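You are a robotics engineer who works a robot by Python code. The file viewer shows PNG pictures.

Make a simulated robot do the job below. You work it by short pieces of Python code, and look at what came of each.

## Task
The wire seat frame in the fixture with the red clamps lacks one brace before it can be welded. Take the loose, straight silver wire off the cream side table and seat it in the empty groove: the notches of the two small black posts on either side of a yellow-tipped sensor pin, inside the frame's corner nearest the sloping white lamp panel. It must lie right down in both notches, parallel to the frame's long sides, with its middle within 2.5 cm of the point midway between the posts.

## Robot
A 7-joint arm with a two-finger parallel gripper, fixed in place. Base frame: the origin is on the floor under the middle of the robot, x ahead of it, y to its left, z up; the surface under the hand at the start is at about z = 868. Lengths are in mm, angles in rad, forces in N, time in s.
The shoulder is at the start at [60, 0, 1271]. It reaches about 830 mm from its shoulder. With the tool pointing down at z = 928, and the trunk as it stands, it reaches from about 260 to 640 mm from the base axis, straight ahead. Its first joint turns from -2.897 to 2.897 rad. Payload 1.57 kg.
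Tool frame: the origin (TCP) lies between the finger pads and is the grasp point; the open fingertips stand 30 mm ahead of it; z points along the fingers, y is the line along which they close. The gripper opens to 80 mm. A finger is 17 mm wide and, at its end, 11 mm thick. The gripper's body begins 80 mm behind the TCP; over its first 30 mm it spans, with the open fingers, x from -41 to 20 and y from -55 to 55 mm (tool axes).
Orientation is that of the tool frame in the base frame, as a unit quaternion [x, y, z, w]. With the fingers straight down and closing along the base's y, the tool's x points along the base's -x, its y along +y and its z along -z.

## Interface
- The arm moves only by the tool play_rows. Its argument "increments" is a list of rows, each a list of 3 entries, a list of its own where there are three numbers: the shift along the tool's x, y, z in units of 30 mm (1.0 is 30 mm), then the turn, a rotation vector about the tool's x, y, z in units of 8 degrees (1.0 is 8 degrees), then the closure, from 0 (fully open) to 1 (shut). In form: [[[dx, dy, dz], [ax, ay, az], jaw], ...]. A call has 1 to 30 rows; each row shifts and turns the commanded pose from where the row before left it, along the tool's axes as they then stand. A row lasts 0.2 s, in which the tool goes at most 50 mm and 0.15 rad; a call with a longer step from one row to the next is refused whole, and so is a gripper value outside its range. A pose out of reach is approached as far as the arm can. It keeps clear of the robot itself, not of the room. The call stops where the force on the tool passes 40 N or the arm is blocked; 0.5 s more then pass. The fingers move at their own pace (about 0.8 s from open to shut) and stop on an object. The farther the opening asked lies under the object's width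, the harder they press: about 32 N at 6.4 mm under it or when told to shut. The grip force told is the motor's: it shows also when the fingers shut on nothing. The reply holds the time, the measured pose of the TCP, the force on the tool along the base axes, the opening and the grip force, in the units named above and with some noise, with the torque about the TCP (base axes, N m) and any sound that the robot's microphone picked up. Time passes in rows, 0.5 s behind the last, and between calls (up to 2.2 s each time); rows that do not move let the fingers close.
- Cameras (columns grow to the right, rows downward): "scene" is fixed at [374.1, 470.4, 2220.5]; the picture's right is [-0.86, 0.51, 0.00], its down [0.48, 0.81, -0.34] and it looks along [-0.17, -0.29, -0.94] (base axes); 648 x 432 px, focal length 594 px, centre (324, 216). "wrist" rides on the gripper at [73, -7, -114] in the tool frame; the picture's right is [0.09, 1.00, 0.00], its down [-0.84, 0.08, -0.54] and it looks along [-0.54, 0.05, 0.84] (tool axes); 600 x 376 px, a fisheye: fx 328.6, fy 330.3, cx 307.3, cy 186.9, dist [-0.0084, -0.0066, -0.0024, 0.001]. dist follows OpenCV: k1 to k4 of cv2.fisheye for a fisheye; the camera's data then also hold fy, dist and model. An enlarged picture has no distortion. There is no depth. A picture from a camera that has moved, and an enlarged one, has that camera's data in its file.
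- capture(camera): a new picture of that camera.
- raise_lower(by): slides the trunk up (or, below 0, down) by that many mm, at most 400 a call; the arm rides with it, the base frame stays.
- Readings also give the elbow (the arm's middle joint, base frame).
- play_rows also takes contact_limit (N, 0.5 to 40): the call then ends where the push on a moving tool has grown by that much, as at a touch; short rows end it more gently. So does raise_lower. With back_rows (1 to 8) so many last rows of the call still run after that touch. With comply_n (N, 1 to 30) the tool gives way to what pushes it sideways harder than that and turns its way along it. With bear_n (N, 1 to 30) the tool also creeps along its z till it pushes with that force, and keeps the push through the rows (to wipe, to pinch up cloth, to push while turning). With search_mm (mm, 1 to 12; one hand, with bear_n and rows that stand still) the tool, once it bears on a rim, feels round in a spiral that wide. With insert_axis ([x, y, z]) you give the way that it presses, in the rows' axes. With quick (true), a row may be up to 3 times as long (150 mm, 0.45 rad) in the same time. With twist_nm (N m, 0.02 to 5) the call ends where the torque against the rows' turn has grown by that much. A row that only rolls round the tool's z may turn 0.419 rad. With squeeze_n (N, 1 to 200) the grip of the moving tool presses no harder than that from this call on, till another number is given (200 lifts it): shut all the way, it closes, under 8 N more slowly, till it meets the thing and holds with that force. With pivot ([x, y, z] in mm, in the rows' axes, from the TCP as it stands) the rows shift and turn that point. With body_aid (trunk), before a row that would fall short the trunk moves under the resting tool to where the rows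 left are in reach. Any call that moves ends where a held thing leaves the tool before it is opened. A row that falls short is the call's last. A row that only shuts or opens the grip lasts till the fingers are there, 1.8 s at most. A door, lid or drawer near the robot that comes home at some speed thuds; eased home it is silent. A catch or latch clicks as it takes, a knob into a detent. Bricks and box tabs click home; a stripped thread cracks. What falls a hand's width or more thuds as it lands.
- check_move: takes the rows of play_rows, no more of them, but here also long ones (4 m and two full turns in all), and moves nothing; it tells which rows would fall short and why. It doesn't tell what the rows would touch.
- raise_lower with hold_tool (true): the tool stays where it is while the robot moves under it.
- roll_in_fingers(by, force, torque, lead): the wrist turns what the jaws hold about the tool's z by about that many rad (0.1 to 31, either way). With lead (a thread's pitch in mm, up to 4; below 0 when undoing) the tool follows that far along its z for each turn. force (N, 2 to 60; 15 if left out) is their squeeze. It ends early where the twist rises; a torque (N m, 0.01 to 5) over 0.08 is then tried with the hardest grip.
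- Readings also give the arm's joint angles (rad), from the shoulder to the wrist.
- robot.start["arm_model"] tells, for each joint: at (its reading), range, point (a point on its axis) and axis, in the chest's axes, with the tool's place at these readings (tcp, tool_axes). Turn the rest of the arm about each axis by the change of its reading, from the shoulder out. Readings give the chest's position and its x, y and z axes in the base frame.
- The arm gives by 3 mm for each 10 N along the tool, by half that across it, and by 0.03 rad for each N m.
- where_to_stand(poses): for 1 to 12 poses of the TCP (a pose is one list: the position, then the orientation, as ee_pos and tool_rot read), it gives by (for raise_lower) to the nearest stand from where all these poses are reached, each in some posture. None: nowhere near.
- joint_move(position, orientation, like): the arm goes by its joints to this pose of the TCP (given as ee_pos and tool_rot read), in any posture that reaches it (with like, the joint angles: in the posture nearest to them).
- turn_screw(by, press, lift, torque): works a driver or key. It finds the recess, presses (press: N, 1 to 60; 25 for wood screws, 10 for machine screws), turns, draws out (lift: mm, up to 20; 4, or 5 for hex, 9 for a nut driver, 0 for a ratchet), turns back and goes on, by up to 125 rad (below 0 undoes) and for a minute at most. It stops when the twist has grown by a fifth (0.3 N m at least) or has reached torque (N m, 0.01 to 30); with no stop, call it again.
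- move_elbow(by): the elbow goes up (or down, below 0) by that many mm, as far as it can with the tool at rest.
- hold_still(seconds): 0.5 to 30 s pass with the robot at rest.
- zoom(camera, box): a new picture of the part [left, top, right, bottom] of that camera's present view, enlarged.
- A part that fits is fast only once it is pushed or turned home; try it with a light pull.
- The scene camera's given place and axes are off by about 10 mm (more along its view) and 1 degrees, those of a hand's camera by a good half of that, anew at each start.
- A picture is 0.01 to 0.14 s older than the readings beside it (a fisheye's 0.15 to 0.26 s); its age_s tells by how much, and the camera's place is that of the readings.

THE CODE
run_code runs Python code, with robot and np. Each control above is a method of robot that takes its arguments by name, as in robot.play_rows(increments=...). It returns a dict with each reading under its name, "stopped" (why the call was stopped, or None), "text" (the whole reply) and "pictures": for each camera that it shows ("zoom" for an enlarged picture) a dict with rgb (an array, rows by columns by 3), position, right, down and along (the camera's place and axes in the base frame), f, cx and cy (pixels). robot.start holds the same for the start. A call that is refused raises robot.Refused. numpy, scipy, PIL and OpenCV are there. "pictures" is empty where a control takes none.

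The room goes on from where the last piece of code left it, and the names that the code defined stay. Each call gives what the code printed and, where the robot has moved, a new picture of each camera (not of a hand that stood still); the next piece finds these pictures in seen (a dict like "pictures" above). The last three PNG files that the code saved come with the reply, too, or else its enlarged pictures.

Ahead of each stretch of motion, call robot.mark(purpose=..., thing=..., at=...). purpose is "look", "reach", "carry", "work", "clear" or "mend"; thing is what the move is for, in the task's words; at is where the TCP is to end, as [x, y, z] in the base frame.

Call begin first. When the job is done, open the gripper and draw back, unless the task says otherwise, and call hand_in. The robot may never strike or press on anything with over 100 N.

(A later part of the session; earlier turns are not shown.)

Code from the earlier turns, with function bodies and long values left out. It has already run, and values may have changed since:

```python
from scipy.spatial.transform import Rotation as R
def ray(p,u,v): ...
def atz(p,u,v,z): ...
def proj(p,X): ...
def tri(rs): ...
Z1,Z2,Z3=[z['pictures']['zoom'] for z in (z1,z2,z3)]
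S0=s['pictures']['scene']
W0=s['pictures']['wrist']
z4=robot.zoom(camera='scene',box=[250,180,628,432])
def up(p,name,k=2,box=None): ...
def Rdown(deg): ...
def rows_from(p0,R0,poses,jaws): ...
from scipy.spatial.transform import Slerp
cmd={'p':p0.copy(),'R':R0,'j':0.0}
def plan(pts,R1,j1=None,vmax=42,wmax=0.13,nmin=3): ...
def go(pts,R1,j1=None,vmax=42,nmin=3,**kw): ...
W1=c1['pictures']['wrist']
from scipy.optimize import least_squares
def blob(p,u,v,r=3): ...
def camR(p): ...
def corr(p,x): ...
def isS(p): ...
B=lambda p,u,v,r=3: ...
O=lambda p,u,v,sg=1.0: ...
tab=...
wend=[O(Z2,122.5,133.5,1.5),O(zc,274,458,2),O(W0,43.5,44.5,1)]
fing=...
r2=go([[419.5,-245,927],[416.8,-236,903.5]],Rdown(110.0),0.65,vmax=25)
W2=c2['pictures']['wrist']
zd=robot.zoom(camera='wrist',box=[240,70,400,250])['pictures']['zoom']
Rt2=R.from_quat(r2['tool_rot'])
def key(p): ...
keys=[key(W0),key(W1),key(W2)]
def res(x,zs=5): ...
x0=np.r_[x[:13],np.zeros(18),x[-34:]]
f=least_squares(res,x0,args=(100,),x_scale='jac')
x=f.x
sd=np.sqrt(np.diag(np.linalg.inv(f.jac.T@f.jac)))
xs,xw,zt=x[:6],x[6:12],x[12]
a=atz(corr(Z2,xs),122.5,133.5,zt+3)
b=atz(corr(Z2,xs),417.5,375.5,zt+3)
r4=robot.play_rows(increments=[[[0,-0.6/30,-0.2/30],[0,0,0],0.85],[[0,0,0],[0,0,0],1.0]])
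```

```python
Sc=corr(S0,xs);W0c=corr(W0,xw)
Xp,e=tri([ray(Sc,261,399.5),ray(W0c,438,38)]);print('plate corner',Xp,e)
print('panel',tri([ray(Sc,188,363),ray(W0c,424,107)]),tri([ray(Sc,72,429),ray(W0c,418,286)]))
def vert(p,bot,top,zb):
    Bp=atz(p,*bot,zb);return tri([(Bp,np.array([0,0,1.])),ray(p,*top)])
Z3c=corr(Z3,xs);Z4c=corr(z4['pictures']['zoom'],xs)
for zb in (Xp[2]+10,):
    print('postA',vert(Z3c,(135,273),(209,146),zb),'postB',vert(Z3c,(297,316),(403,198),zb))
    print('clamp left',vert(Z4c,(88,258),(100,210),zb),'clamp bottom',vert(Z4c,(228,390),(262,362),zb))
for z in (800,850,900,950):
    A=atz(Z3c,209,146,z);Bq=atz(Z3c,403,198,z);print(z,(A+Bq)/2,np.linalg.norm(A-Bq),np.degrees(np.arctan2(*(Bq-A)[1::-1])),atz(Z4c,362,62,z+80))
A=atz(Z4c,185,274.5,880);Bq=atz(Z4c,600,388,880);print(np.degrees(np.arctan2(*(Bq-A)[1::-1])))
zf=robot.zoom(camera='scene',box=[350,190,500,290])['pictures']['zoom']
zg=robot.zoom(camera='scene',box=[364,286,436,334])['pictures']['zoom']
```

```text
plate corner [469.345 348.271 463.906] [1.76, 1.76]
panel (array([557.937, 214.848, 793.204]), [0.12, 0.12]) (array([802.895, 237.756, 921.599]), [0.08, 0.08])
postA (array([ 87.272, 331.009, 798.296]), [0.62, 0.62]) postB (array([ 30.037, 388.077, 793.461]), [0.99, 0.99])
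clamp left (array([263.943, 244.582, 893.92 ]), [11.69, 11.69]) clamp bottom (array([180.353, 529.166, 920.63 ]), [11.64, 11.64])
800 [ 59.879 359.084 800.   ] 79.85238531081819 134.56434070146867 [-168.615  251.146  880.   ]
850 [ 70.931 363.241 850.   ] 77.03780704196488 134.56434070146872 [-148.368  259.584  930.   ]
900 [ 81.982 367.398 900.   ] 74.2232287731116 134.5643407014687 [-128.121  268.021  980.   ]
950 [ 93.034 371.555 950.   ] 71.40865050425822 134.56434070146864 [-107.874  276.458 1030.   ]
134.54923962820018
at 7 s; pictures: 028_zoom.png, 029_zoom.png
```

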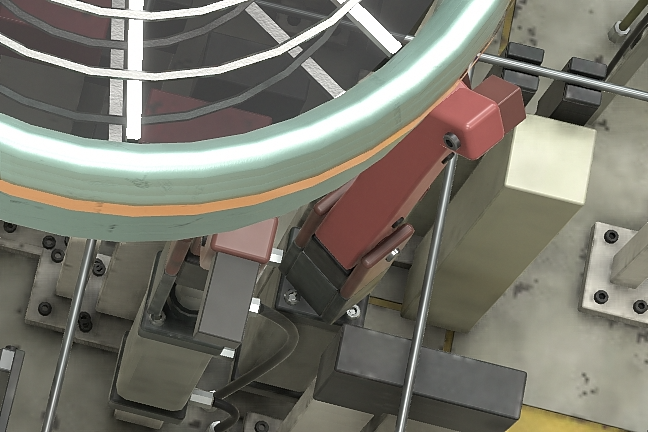

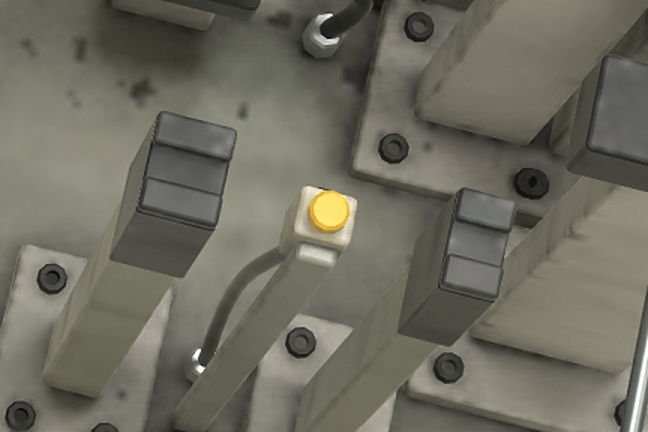

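```python
from scipy.interpolate import BSpline
def plan2(ctrl,R1,n,j1=None,ramp=0.25,rot=(0.12,0.9)):
    P=np.array([cmd['p']]+[np.array(q,float) for q in ctrl]);k=min(3,len(P)-1)
    kn=np.r_[np.zeros(k),np.linspace(0,1,len(P)-k+1),np.ones(k)]
    C=BSpline(kn,P,k)(np.linspace(0,1,2000));L=np.r_[0,np.cumsum(np.linalg.norm(np.diff(C,axis=0),axis=1))]
    t=(np.arange(n)+.5)/n;v=np.sin(np.pi/2*np.clip(np.minimum(t,1-t)/ramp,0,1));u=np.cumsum(v)/v.sum()
    Q=np.c_[[np.interp(u*L[-1],L,C[:,i]) for i in range(3)]].T
    sl=Slerp([0,1],R.concatenate([cmd['R'],R1]));w=np.clip((u-rot[0])/(rot[1]-rot[0]),0,1);w=w*w*(3-2*w)
    j1=cmd['j'] if j1 is None else j1
    poses=[(Q[i],sl(w[i])) for i in range(n)];jaws=[float(np.clip(cmd['j']+(j1-cmd['j'])*u[i],0,1)) for i in range(n)]
    return rows_from(cmd['p'],cmd['R'],poses,jaws),poses,jaws
rows,poses,jaws=plan2([[417,-236,980],[415,-170,1055],[400,60,1060],[270,270,1060],[110,345,1040],[75,352,965]],Rdown(134.55),29)
print(np.array([q for q,_ in poses]).round(0),max(np.linalg.norm(r[0])*30 for r in rows))
ck=robot.check_move(increments=rows+[[list(Rdown(134.55).inv().apply([-16,7,-150])/30),[0,0,0],1]]);print(ck['text'])
if 'every row' in ck['text']:
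    robot.mark(purpose='carry',thing='loose silver wire',at=[75,352,965])
    r5=robot.play_rows(increments=rows);print(r5['text']);cmd.update(p=poses[-1][0].copy(),R=poses[-1][1])
    W3=robot.capture(camera='wrist')['pictures']['wrist'];up(W3,'w.png')
```

```text
[[ 417. -236.  904.]
 [ 417. -236.  915.]
 [ 417. -234.  934.]
 [ 417. -229.  958.]
 [ 416. -216.  985.]
 [ 415. -195. 1011.]
 [ 414. -165. 1030.]
 [ 412. -131. 1042.]
 [ 409.  -96. 1050.]
 [ 406.  -60. 1055.]
 [ 401.  -24. 1057.]
 [ 393.   11. 1058.]
 [ 384.   46. 1059.]
 [ 372.   80. 1059.]
 [ 358.  114. 1060.]
 [ 341.  146. 1059.]
 [ 321.  176. 1059.]
 [ 299.  205. 1058.]
 [ 275.  232. 1057.]
 [ 249.  256. 1055.]
 [ 220.  279. 1052.]
 [ 191.  299. 1047.]
 [ 161.  316. 1039.]
 [ 133.  331. 1027.]
 [ 110.  341. 1011.]
 [  93.  347.  994.]
 [  82.  350.  979.]
 [  77.  352.  969.]
 [  75.  352.  965.]] 36.206462951053844
every row is in reach
t: 13.2
ee_pos: [75.5, 352.7, 964.0]
tool_rot: [0.386, 0.923, -0.002, -0.001]
contact_force: [0.1, -0.2, -1.3]
ft_torque: [0.02, -0.01, 0.0]
opening: 5.0
gripper_force: 32.3
joint angles: [-2.573, 1.393, 1.721, 2.053, -1.346, -1.525, 1.292]
elbow: [-171.2, 183.4, 1209.8]
joints allow a turn about the tool's z of: [1.745, -4.363]
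trunk travel left (down, up): [-645.0, 345.0]
chest position: [-0.4, 0.3, 1267.7]
chest axes: [[1.0, 0.0, 0.0], [0.0, 1.0, 0.0], [0.0, 0.0, 1.0]]
at 13 s; pictures: scene, wrist, w.png
```

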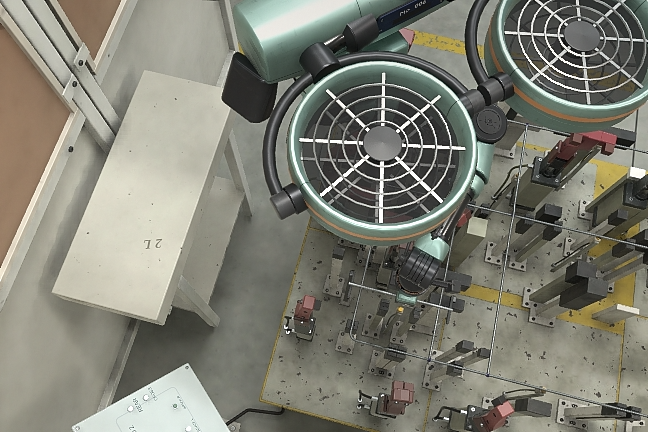

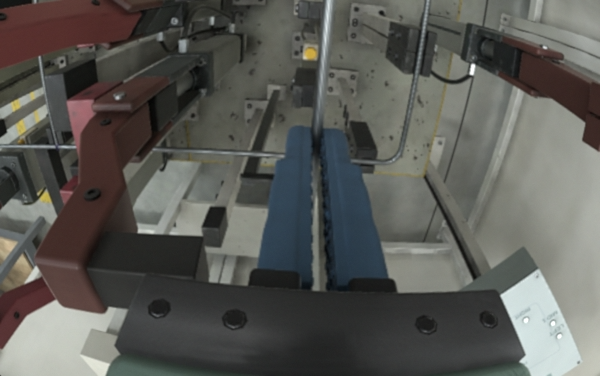

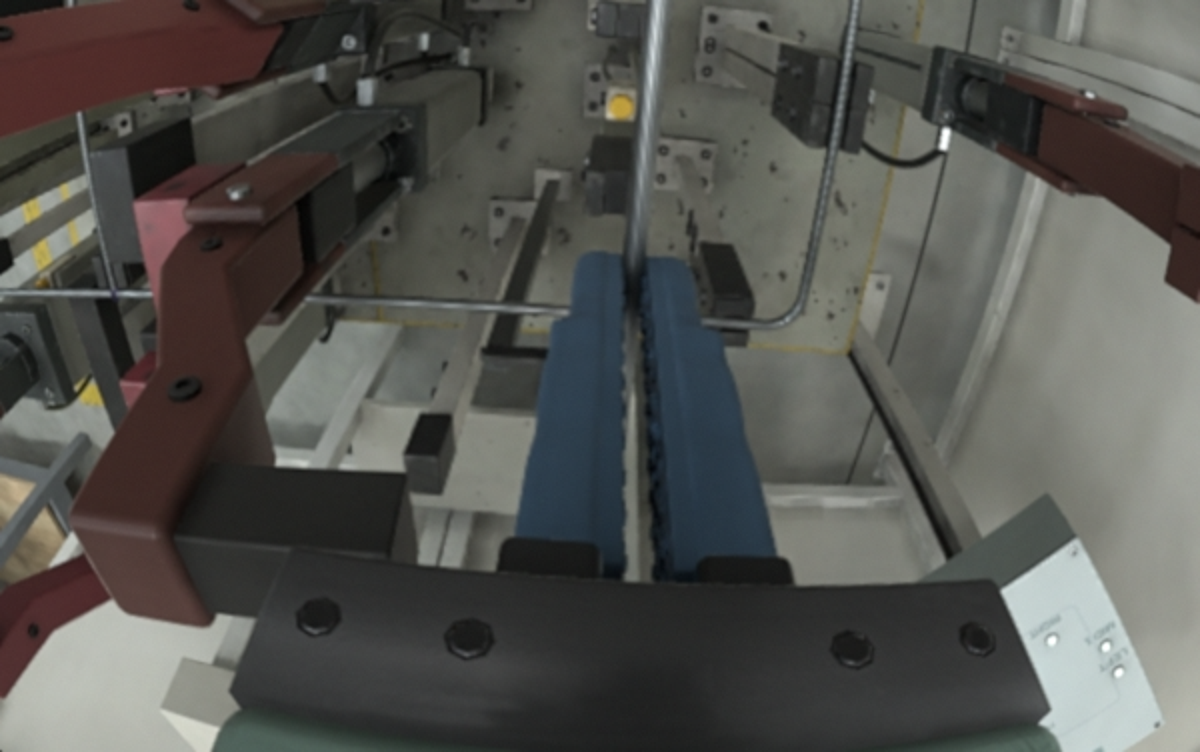

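```python
W3c=corr(W3,xw);zfc=corr(zf,xs);zgc=corr(zg,xs)
ee5=np.array(r5['ee_pos']);Rt5=R.from_quat(r5['tool_rot'])
T=lambda X:Rt5.inv().apply(X-ee5)
X,e=tri([ray(zfc,238,349),ray(W3c,195,276)]);print('clamp tip',X,e,T(X))
X,e=tri([ray(zfc,266,261),ray(W3c,86,268)]);print('clamp red',X,e,T(X))
X,e=tri([ray(zgc,330,211),ray(W3c,310.5,53.5)]);print('pin',X,e,T(X))
zh=robot.zoom(camera='wrist',box=[250,0,370,120])['pictures']['zoom']
zi=robot.zoom(camera='scene',box=[335,220,485,320])['pictures']['zoom']
zj=robot.zoom(camera='wrist',box=[40,150,260,340])['pictures']['zoom']
```

```text
clamp tip [  57.667  315.063 1016.845] [0.41, 0.41] [-14.254 -39.362 -52.674]
clamp red [  25.623  286.342 1023.309] [2.25, 2.25] [-12.195 -82.373 -58.946]
pin [ 59.309 361.625 788.836] [2.23, 2.23] [ 17.671  -4.477 175.191]
at 13 s; pictures: 034_zoom.png, 035_zoom.png, 036_zoom.png
```

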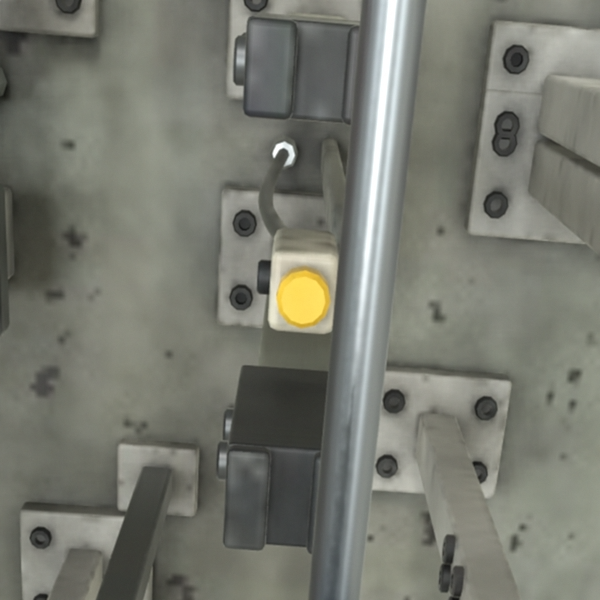

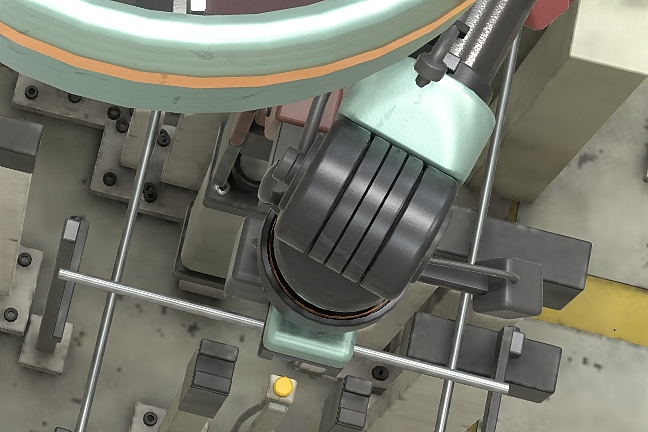

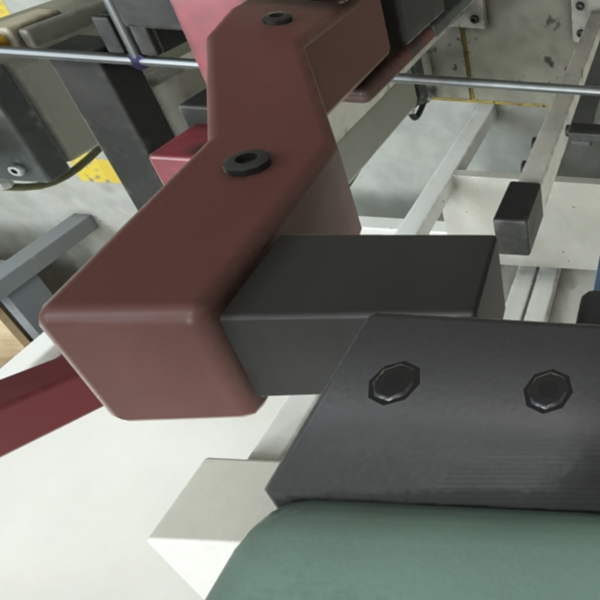

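```python
zk=robot.zoom(camera='wrist',box=[190,80,330,250])['pictures']['zoom']
zl=robot.zoom(camera='scene',box=[335,332,485,432])['pictures']['zoom']
zm=robot.zoom(camera='wrist',box=[440,0,600,170])['pictures']['zoom']
```

```text
at 13 s; pictures: 037_zoom.png, 038_zoom.png, 039_zoom.png
```

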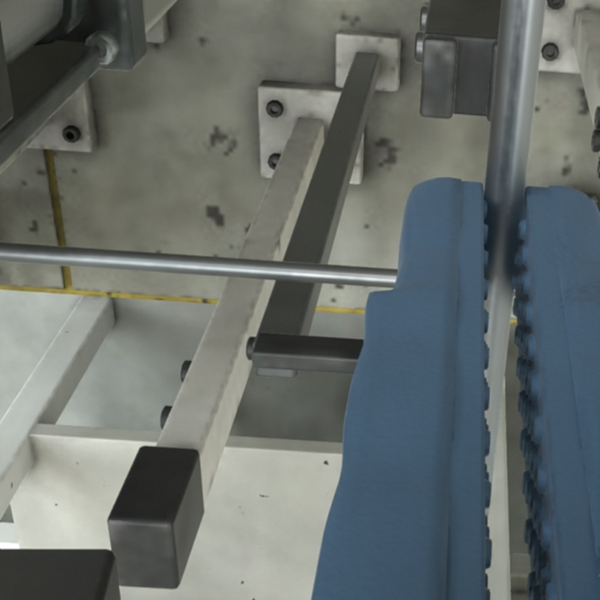

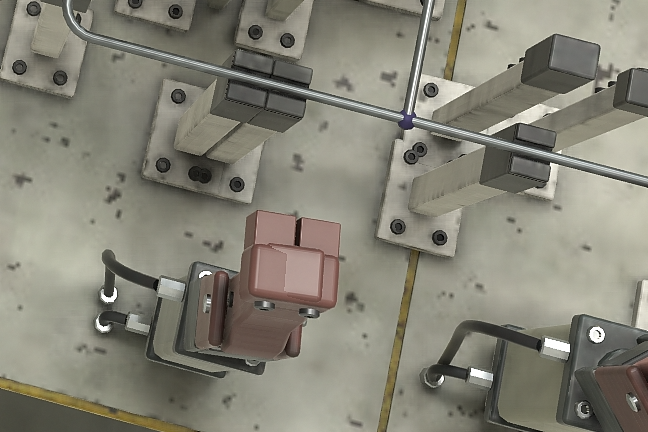

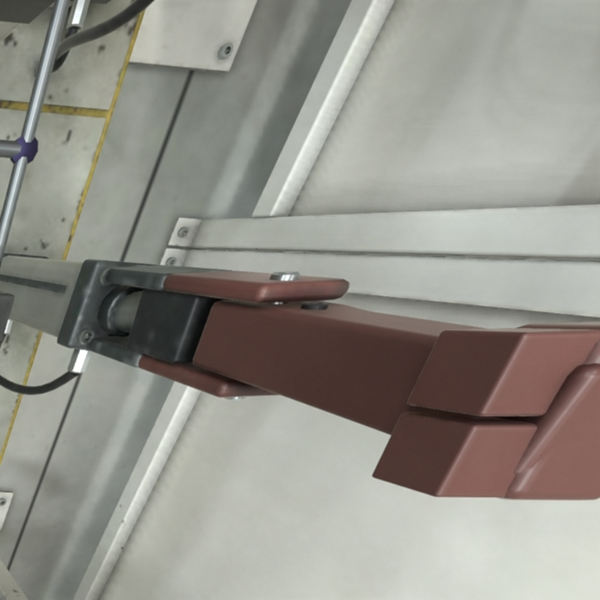

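```python
zn=robot.zoom(camera='scene',box=[315,240,423,312])['pictures']['zoom']
zo=robot.zoom(camera='scene',box=[400,265,490,335])['pictures']['zoom']
zp=robot.zoom(camera='scene',box=[330,90,600,310])['pictures']['zoom']
```

```text
at 13 s; pictures: 040_zoom.png, 041_zoom.png, 042_zoom.png
```

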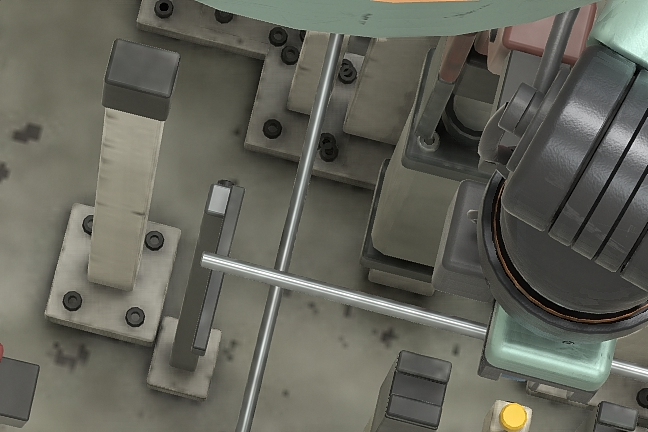

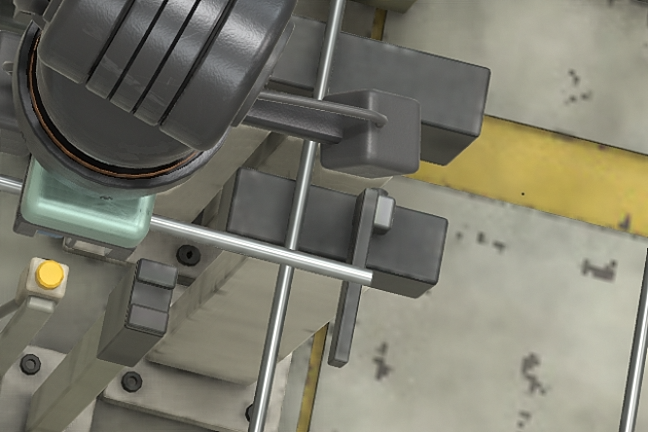

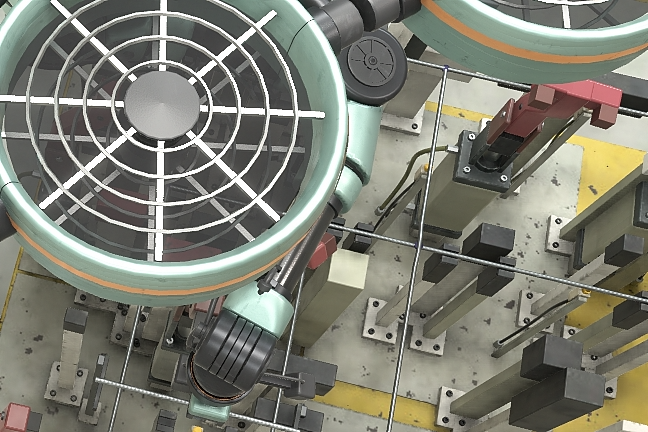

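```python
ang=np.radians(134.55);U=np.array([np.cos(ang),np.sin(ang),0]);V=np.array([np.sin(ang),-np.cos(ang),0]);G0=np.array([59.3,361.6,0])
G=lambda X:np.array([(X-G0)@U,(X-G0)@V,X[2]])
C=lambda p:corr(p,xs if isS(p) else xw)
pairs={'pin':((zg,330,211),(zh,303,298)),
'postA top -v,-u':((zg,160,112),(zh,224,546)),
'postA top -v,+u':((zg,237,129),(zh,230,445)),
'postB top -v,-u':((zg,460,188),(zh,243,116)),
'postB top -v,+u':((zg,516,201),(zh,248,17)),
'left bar bolt top':((zn,217,198),(zk,277,372)),
'left post top':((zn,168,95),(zk,176,528)),
'clampC tip':((zl,339,223),(zm,525,334)),
'clampC tip2':((zl,258,211),(zm,439,496)),
'weld':((zl,406,121),(zm,26,149)),
'bolt':((Z3,118.5,221),(zh,241,298)),
'bolt2':((zl,20,64),(zh,388,467)),
'bolt3':((zl,178,96),(zh,496,204)),
'clampA tip':((zf,238,349),(zj,476,322)),
}
for k,(a,b) in pairs.items():
    X,e=tri([ray(C(a[0]),*a[1:]),ray(C(b[0]),*b[1:])]);print(k,G(X),e)
for z in (790,800,820):
    print(z,'right bar',G(atz(C(zo),339,358,z)),G(atz(C(zo),374,192,z)),'left bar',G(atz(C(zn),200,348,z)),G(atz(C(zn),237,189,z)))
print('cross',G(atz(C(zo),270,350,787)),'side',G(atz(C(zn),262,340,787)))
e1=atz(C(zn),202.5,261,ee5[2]-27.5);e2=atz(C(zo),371.5,278,ee5[2]-27.5);print('wire ends',T(e1),T(e2),np.linalg.norm(e1-e2),np.degrees(np.arctan2(*(e2-e1)[1::-1])))
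print('tcp',G(ee5),'elbow',G(np.array(r5['elbow'])),'shoulder',G(np.array([60,0,1268.])))
for z in (1000,1030,1060):print('clampB top',G(atz(zfc,490,125,z)),G(atz(zfc,505,90,z)))
print('clampA',[G(atz(zfc,*uv,1018)) for uv in ((197,337),(238,349),(216,250),(266,261))])
for z in (850,900,950):print('cream pillar',G(atz(zfc,550,160,z)))
```

```text
pin [  0.02    0.352 789.833] [2.38, 2.38]
postA top -v,-u [-51.238 -12.688 793.91 ] [2.22, 2.22]
postA top -v,+u [-29.642 -13.221 793.585] [2.86, 2.86]
postB top -v,-u [ 31.726 -13.476 797.67 ] [2.24, 2.24]
postB top -v,+u [ 46.963 -13.404 800.859] [2.46, 2.46]
left bar bolt top [-139.188  -54.092  793.757] [2.44, 2.44]
left post top [-168.863  -78.184  837.999] [2.98, 2.98]
clampC tip [ 44.861 176.223 947.497] [2.15, 2.15]
clampC tip2 [  5.39  181.678 951.692] [2.02, 2.02]
weld [ 90.107  99.035 797.48 ] [2.09, 2.09]
bolt [-53.549 -21.002 479.553] [2.25, 2.25]
bolt2 [-125.393   65.901  418.169] [12.76, 12.76]
bolt3 [ -9.891  78.722 483.963] [2.51, 2.51]
clampA tip [ -32.252  -33.052 1019.45 ] [0.43, 0.43]
790 right bar [114.532   0.946 790.   ] [115.314 -67.177 790.   ] left bar [-130.883    4.766  790.   ] [-132.474  -63.405  790.   ]
800 right bar [112.764   3.073 800.   ] [113.54  -64.573 800.   ] left bar [-130.934    6.866  800.   ] [-132.513  -60.827  800.   ]
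820 right bar [109.227   7.327 820.   ] [109.992 -59.364 820.   ] left bar [-131.035   11.067  820.   ] [-132.592  -55.672  820.   ]
cross [ 88.314   4.345 787.   ] side [-107.308   -5.697  787.   ]
wire ends [-120.991   -1.296   27.47 ] [112.004  -3.636  27.55 ] 233.00713050158774 135.18579869550769
tcp [-17.707   5.301 964.   ] elbow [  34.711 -289.276 1209.8  ] shoulder [-258.181 -253.175 1268.   ]
clampB top [  67.536 -186.105 1000.   ] [  71.444 -206.658 1000.   ]
clampB top [  62.473 -174.019 1030.   ] [  66.285 -194.065 1030.   ]
clampB top [  57.41  -161.932 1060.   ] [  61.126 -181.473 1060.   ]
clampA [array([ -52.473,  -34.482, 1018.   ]), array([ -32.06 ,  -33.905, 1018.   ]), array([ -53.153,  -79.546, 1018.   ]), array([ -28.362,  -80.563, 1018.   ])]
cream pillar [ 129.519 -234.959  850.   ]
cream pillar [ 119.741 -215.238  900.   ]
cream pillar [ 109.963 -195.517  950.   ]
at 13 s; pictures: none, as the robot has not moved
```

```python
def onplane(p,uv,P0,n):
    o,d=ray(p,*uv);return o+d*((P0-o)@n)/(d@n)
obs=[]
for uv,u0 in (((495,237),-31),((476,322),-31),((280,236),-31),((221,315),-31),((42,314),-28),((190,314),-28),((335,145),-28),((208,145),-28),((300,40),-28)):
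    X=onplane(C(zj),uv,G0+u0*U,U);obs.append(X);obs.append(X-22*U);print(uv,G(X))
for z in (1075,1090,1105):print('housing',T(atz(C(zo),28,212,z)),T(atz(C(zo),135,240,z)))
print('ring',T(atz(C(zo),20,110,1110)),T(atz(C(zo),110,196,1110)))
print('wrist',[T(atz(C(zi),*uv,1189)).round() for uv in ((262,190),(275,235),(385,300),(455,200),(495,120),(345,100),(415,60))])
WP=np.array([0,0,27.5])
def Rtilt(deg,yaw=134.55):
    Rr=Rdown(yaw)*R.from_rotvec([np.radians(deg),0,0]);return Rr
Rf=Rtilt(13);print('tool z in uvz',Rf.apply([0,0,1])@V)
def tcp_for(u,v,z,Rr): return G0+u*U+v*V+np.array([0,0,z])-Rr.apply(WP)
w0=G(cmd['p']+cmd['R'].apply(WP));print(w0)
ctrl=np.array([w0,[-12,32,932],[-6,28,880],[-4.5,6,828]]);n=12
t=0.5-0.5*np.cos(np.pi*np.arange(1,n+1)/n);Q=BSpline([0]*4+[1]*4,ctrl,3)(t)
w=np.clip(np.arange(1,n+1)/5.5,0,1);w=w*w*(3-2*w)
poses=[(tcp_for(*q,Rtilt(13*k)),Rtilt(13*k)) for q,k in zip(Q,w)]
def clear(p,Rr):
    out=[]
    for lo,hi in (([-41,-55,-140],[20,55,-80]),([-50,-40,-260],[40,40,-140])):
        out.append(min(np.linalg.norm(np.maximum(0,np.maximum(np.array(lo)-y,y-np.array(hi)))) for y in Rr.inv().apply(np.array(obs)-p)))
    return np.round(out)
for (p,Rr),q in zip(poses,Q):print(q.round(),clear(p,Rr))
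print('final',clear(tcp_for(-4.5,0,791,Rf),Rf))
rows=rows_from(cmd['p'],cmd['R'],poses,[1]*n)
print(robot.check_move(increments=rows_from(cmd['p'],cmd['R'],poses+[(tcp_for(-4.5,0,785,Rf),Rf)],[1]*(n+1)))['text'])
```

```text
(495, 237) [-31.    -35.151 998.525]
(476, 322) [ -31.     -32.162 1020.383]
(280, 236) [ -31.     -76.536 1002.588]
(221, 315) [ -31.     -74.498 1022.358]
(42, 314) [ -28.     -98.246 1026.709]
(190, 314) [ -28.     -76.647 1024.902]
(335, 145) [-28.    -79.973 973.895]
(208, 145) [ -28.    -106.883  977.757]
(300, 40) [ -28.    -120.952  916.511]
housing [ -22.255   36.392 -111.17 ] [  12.345   36.241 -111.159]
housing [ -23.542   39.768 -126.186] [  10.604   39.619 -126.175]
housing [ -24.828   43.145 -141.201] [   8.864   42.998 -141.191]
ring [ -34.631   13.818 -146.074] [  -1.997   32.821 -146.148]
wrist [array([ -48.,    0., -225.]), array([ -39.,   17., -225.]), array([  10.,   32., -225.]), array([  30.,  -17., -225.]), array([  39.,  -55., -225.]), array([ -23.,  -47., -225.]), array([   2.,  -72., -225.])]
tool z in uvz -0.224951054343865
[-17.855   4.454 937.5  ]
[-18.   6. 937.] [25. 85.]
[-17.  10. 936.] [26. 86.]
[-15.  15. 932.] [26. 88.]
[-14.  19. 925.] [27. 88.]
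[-12.  23. 915.] [27. 85.]
[-10.  24. 900.] [27. 75.]
[ -8.  22. 883.] [28. 64.]
[ -6.  19. 866.] [27. 53.]
[ -5.  14. 851.] [27. 45.]
[ -5.  10. 838.] [25. 42.]
[ -5.   7. 831.] [24. 41.]
[ -4.   6. 828.] [23. 40.]
final [37. 41.]
every row is in reach
at 13 s; pictures: scene, wrist
```

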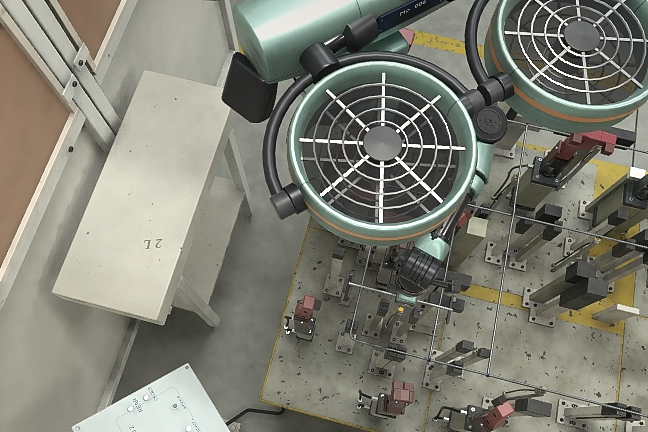

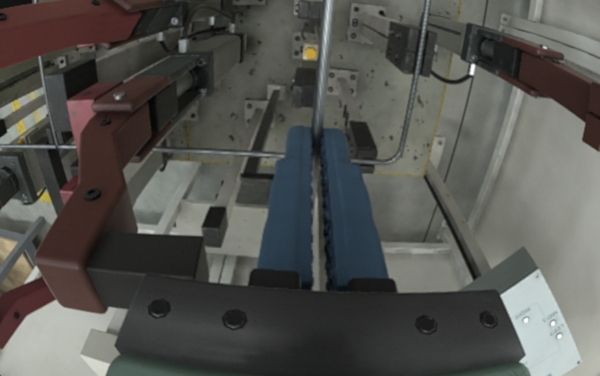

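```python
robot.mark(purpose='carry',thing='loose silver wire',at=[float(a) for a in poses[-1][0]])
r6=robot.play_rows(increments=rows);print(r6['text']);cmd.update(p=poses[-1][0].copy(),R=poses[-1][1])
W4=robot.capture(camera='wrist')['pictures']['wrist'];up(W4,'w.png')
zq=robot.zoom(camera='wrist',box=[240,0,390,150])['pictures']['zoom'];up(zq,'q.png',2)
zr=robot.zoom(camera='scene',box=[335,255,485,355])['pictures']['zoom'];up(zr,'r.png',2)
ee6=np.array(r6['ee_pos']);Rt6=R.from_quat(r6['tool_rot']);print(G(ee6+Rt6.apply(WP)),G(np.array(r6['elbow'])))
```

```text
t: 16.0
ee_pos: [70.6, 367.6, 855.8]
tool_rot: [0.382, 0.917, -0.102, -0.046]
contact_force: [-0.6, -1.1, -0.2]
ft_torque: [-0.01, 0.0, -0.02]
opening: 5.0
gripper_force: 32.8
joint angles: [-2.337, 1.272, 1.908, 1.665, -1.269, -1.501, 1.368]
elbow: [-115.1, 224.0, 1172.2]
joints allow a turn about the tool's z of: [1.571, -4.712]
trunk travel left (down, up): [-645.0, 345.0]
chest position: [-0.4, 0.3, 1267.9]
chest axes: [[1.0, 0.0, 0.0], [0.0, 1.0, 0.0], [0.0, 0.0, 1.0]]
[ -3.498   6.146 828.989] [  24.288 -220.815 1172.2  ]
at 16 s; pictures: scene, wrist, w.png, q.png, r.png
```

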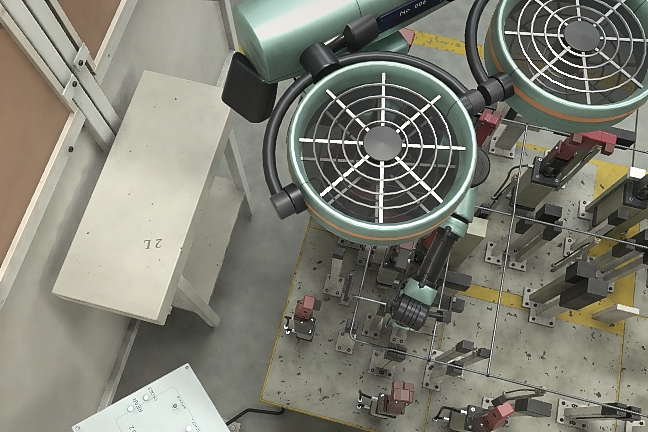

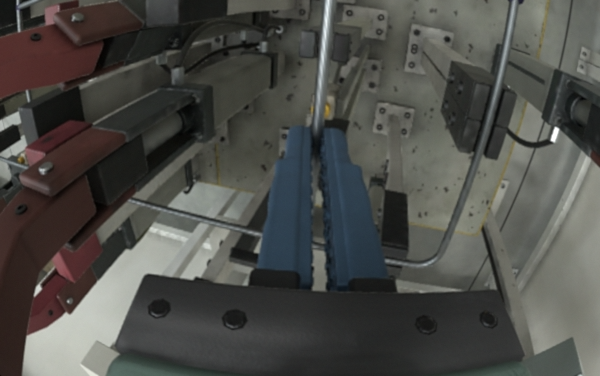

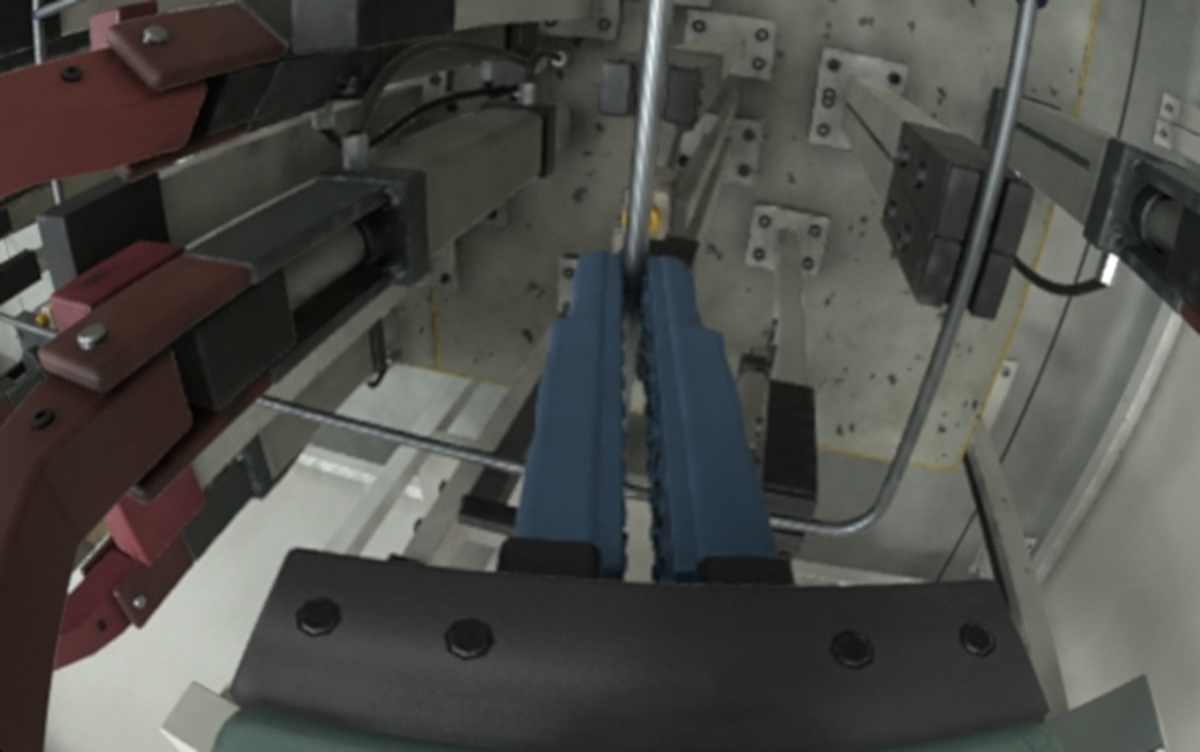

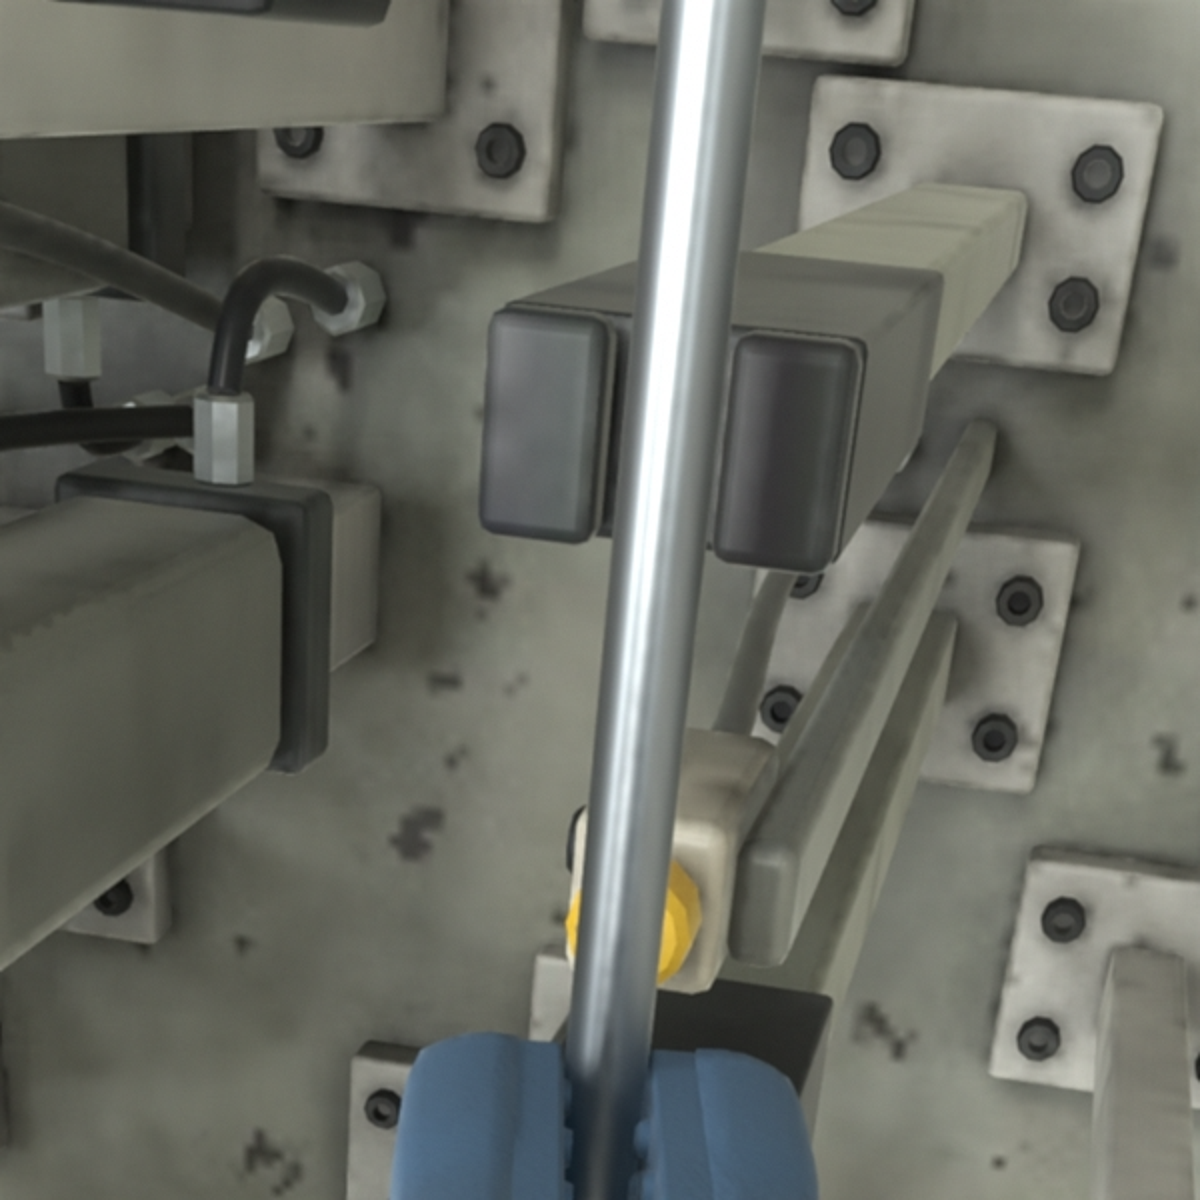

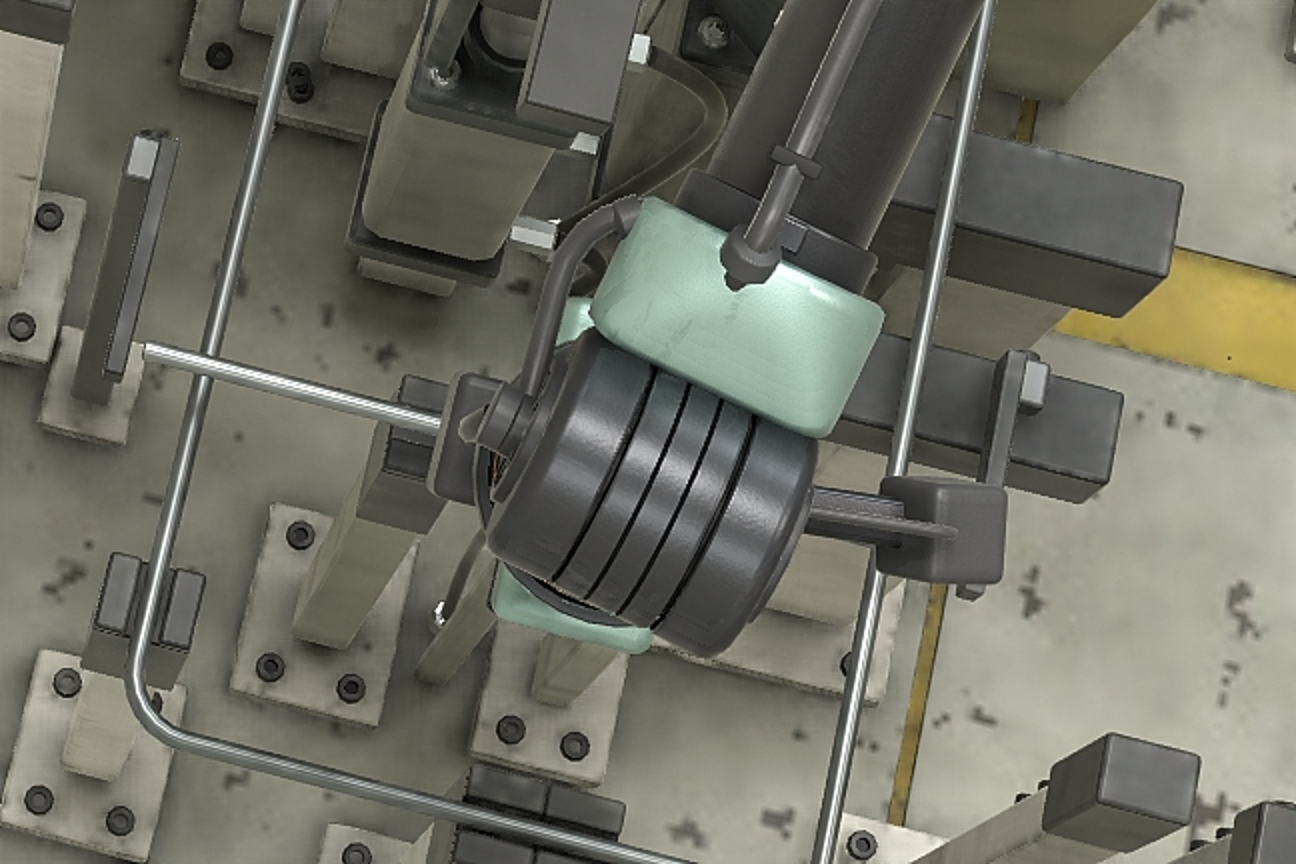

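```python
h=lambda a,b:((a+.5)/2-.5,(b+.5)/2-.5)
pts={'pin':[(zg,330,211),(zh,303,298),(zq,*h(626,927))],
'A1':[(zg,160,112),(zh,224,546)],
'A2':[(zg,237,129),(zh,230,445)],
'Bc-':[(zg,486,205.5),(zh,268,68),(zq,*h(542,426))],
'Bc+':[(zg,472,275),(zq,*h(783,453))],
'leftbolt':[(zn,217,198),(zk,277,372)],
'weld':[(zl,406,121),(zm,26,149)],
'bolt':[(Z3,118.5,221),(zh,241,298),(zq,*h(781,708))],
'boltb':[(Z3,97,313),(zq,*h(994,738))],
'boltc':[(Z3,154.5,327.5),(zq,*h(1019,601))],
'boltd':[(Z3,284.5,264),(zq,*h(854,150))],
'bolte':[(Z3,264.5,356),(zq,*h(1073,304))],
'boltf':[(Z3,309,368),(zq,*h(1097,173))],
'boltg':[(Z3,346.5,134),(zq,*h(499,151))],
'bolth':[(zr,*h(67,681)),(zh,394,401),(zq,*h(1062,920))],
'bolti':[(zr,*h(39,799)),(zh,388,467),(zq,*h(1038,1040))],
'bolt3':[(zl,178,96),(zh,496,204)],
'cC':[(zl,339,223),(zm,525,334)],'cC2':[(zl,258,211),(zm,439,496)],'cA':[(zf,238,349),(zj,476,322)]}
for k,o in pts.items():
    X,e=tri([ray(C(a[0]),*a[1:]) for a in o]);print(k,G(X),e, G(tri([ray(C(a[0]),*a[1:]) for a in o[1:]])[0]) if len(o)>2 else '')
# wire edges in zq
g=np.array(zq['rgb'],float)
zs1=robot.zoom(camera='scene',box=[340,275,412,323])['pictures']['zoom'];up(zs1,'s1.png',2)
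zs2=robot.zoom(camera='scene',box=[416,288,488,336])['pictures']['zoom'];up(zs2,'s2.png',2)
zs3=robot.zoom(camera='wrist',box=[200,200,300,290])['pictures']['zoom'];up(zs3,'s3.png',1)
```

```text
pin [  0.172   0.077 787.502] [2.51, 2.34, 0.49] [  2.924   1.648 795.208]
A1 [-51.238 -12.688 793.91 ] [2.22, 2.22] 
A2 [-29.642 -13.221 793.585] [2.86, 2.86] 
Bc- [ 40.263 -10.148 795.072] [3.39, 2.43, 1.19] [ 41.909  -8.012 801.71 ]
Bc+ [ 39.995   6.462 787.072] [1.78, 1.78] 
leftbolt [-139.188  -54.092  793.757] [2.44, 2.44] 
weld [ 90.107  99.035 797.48 ] [2.09, 2.09] 
bolt [-53.38  -21.393 475.613] [2.53, 2.15, 0.83] [-50.028 -19.453 488.718]
boltb [-53.379  24.047 474.451] [1.8, 1.8] 
boltc [-24.702  23.709 475.892] [1.83, 1.83] 
boltd [ 46.217 -43.918 337.828] [7.87, 7.87] 
bolte [ 30.614  22.86  474.573] [2.18, 2.18] 
boltf [ 52.923  22.71  474.817] [2.23, 2.23] 
boltg [ 46.394 -99.519 454.375] [0.44, 0.44] 
bolth [-109.488   47.306  417.632] [14.13, 10.48, 3.7] [-85.48   48.282 489.063]
bolti [-127.203   61.537  430.622] [20.23, 7.3, 13.03] [-113.264   49.001  489.515]
bolt3 [ -9.891  78.722 483.963] [2.51, 2.51] 
cC [ 44.861 176.223 947.497] [2.15, 2.15] 
cC2 [  5.39  181.678 951.692] [2.02, 2.02] 
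cA [ -32.252  -33.052 1019.45 ] [0.43, 0.43]
at 16 s; pictures: s1.png, s2.png, s3.png
```

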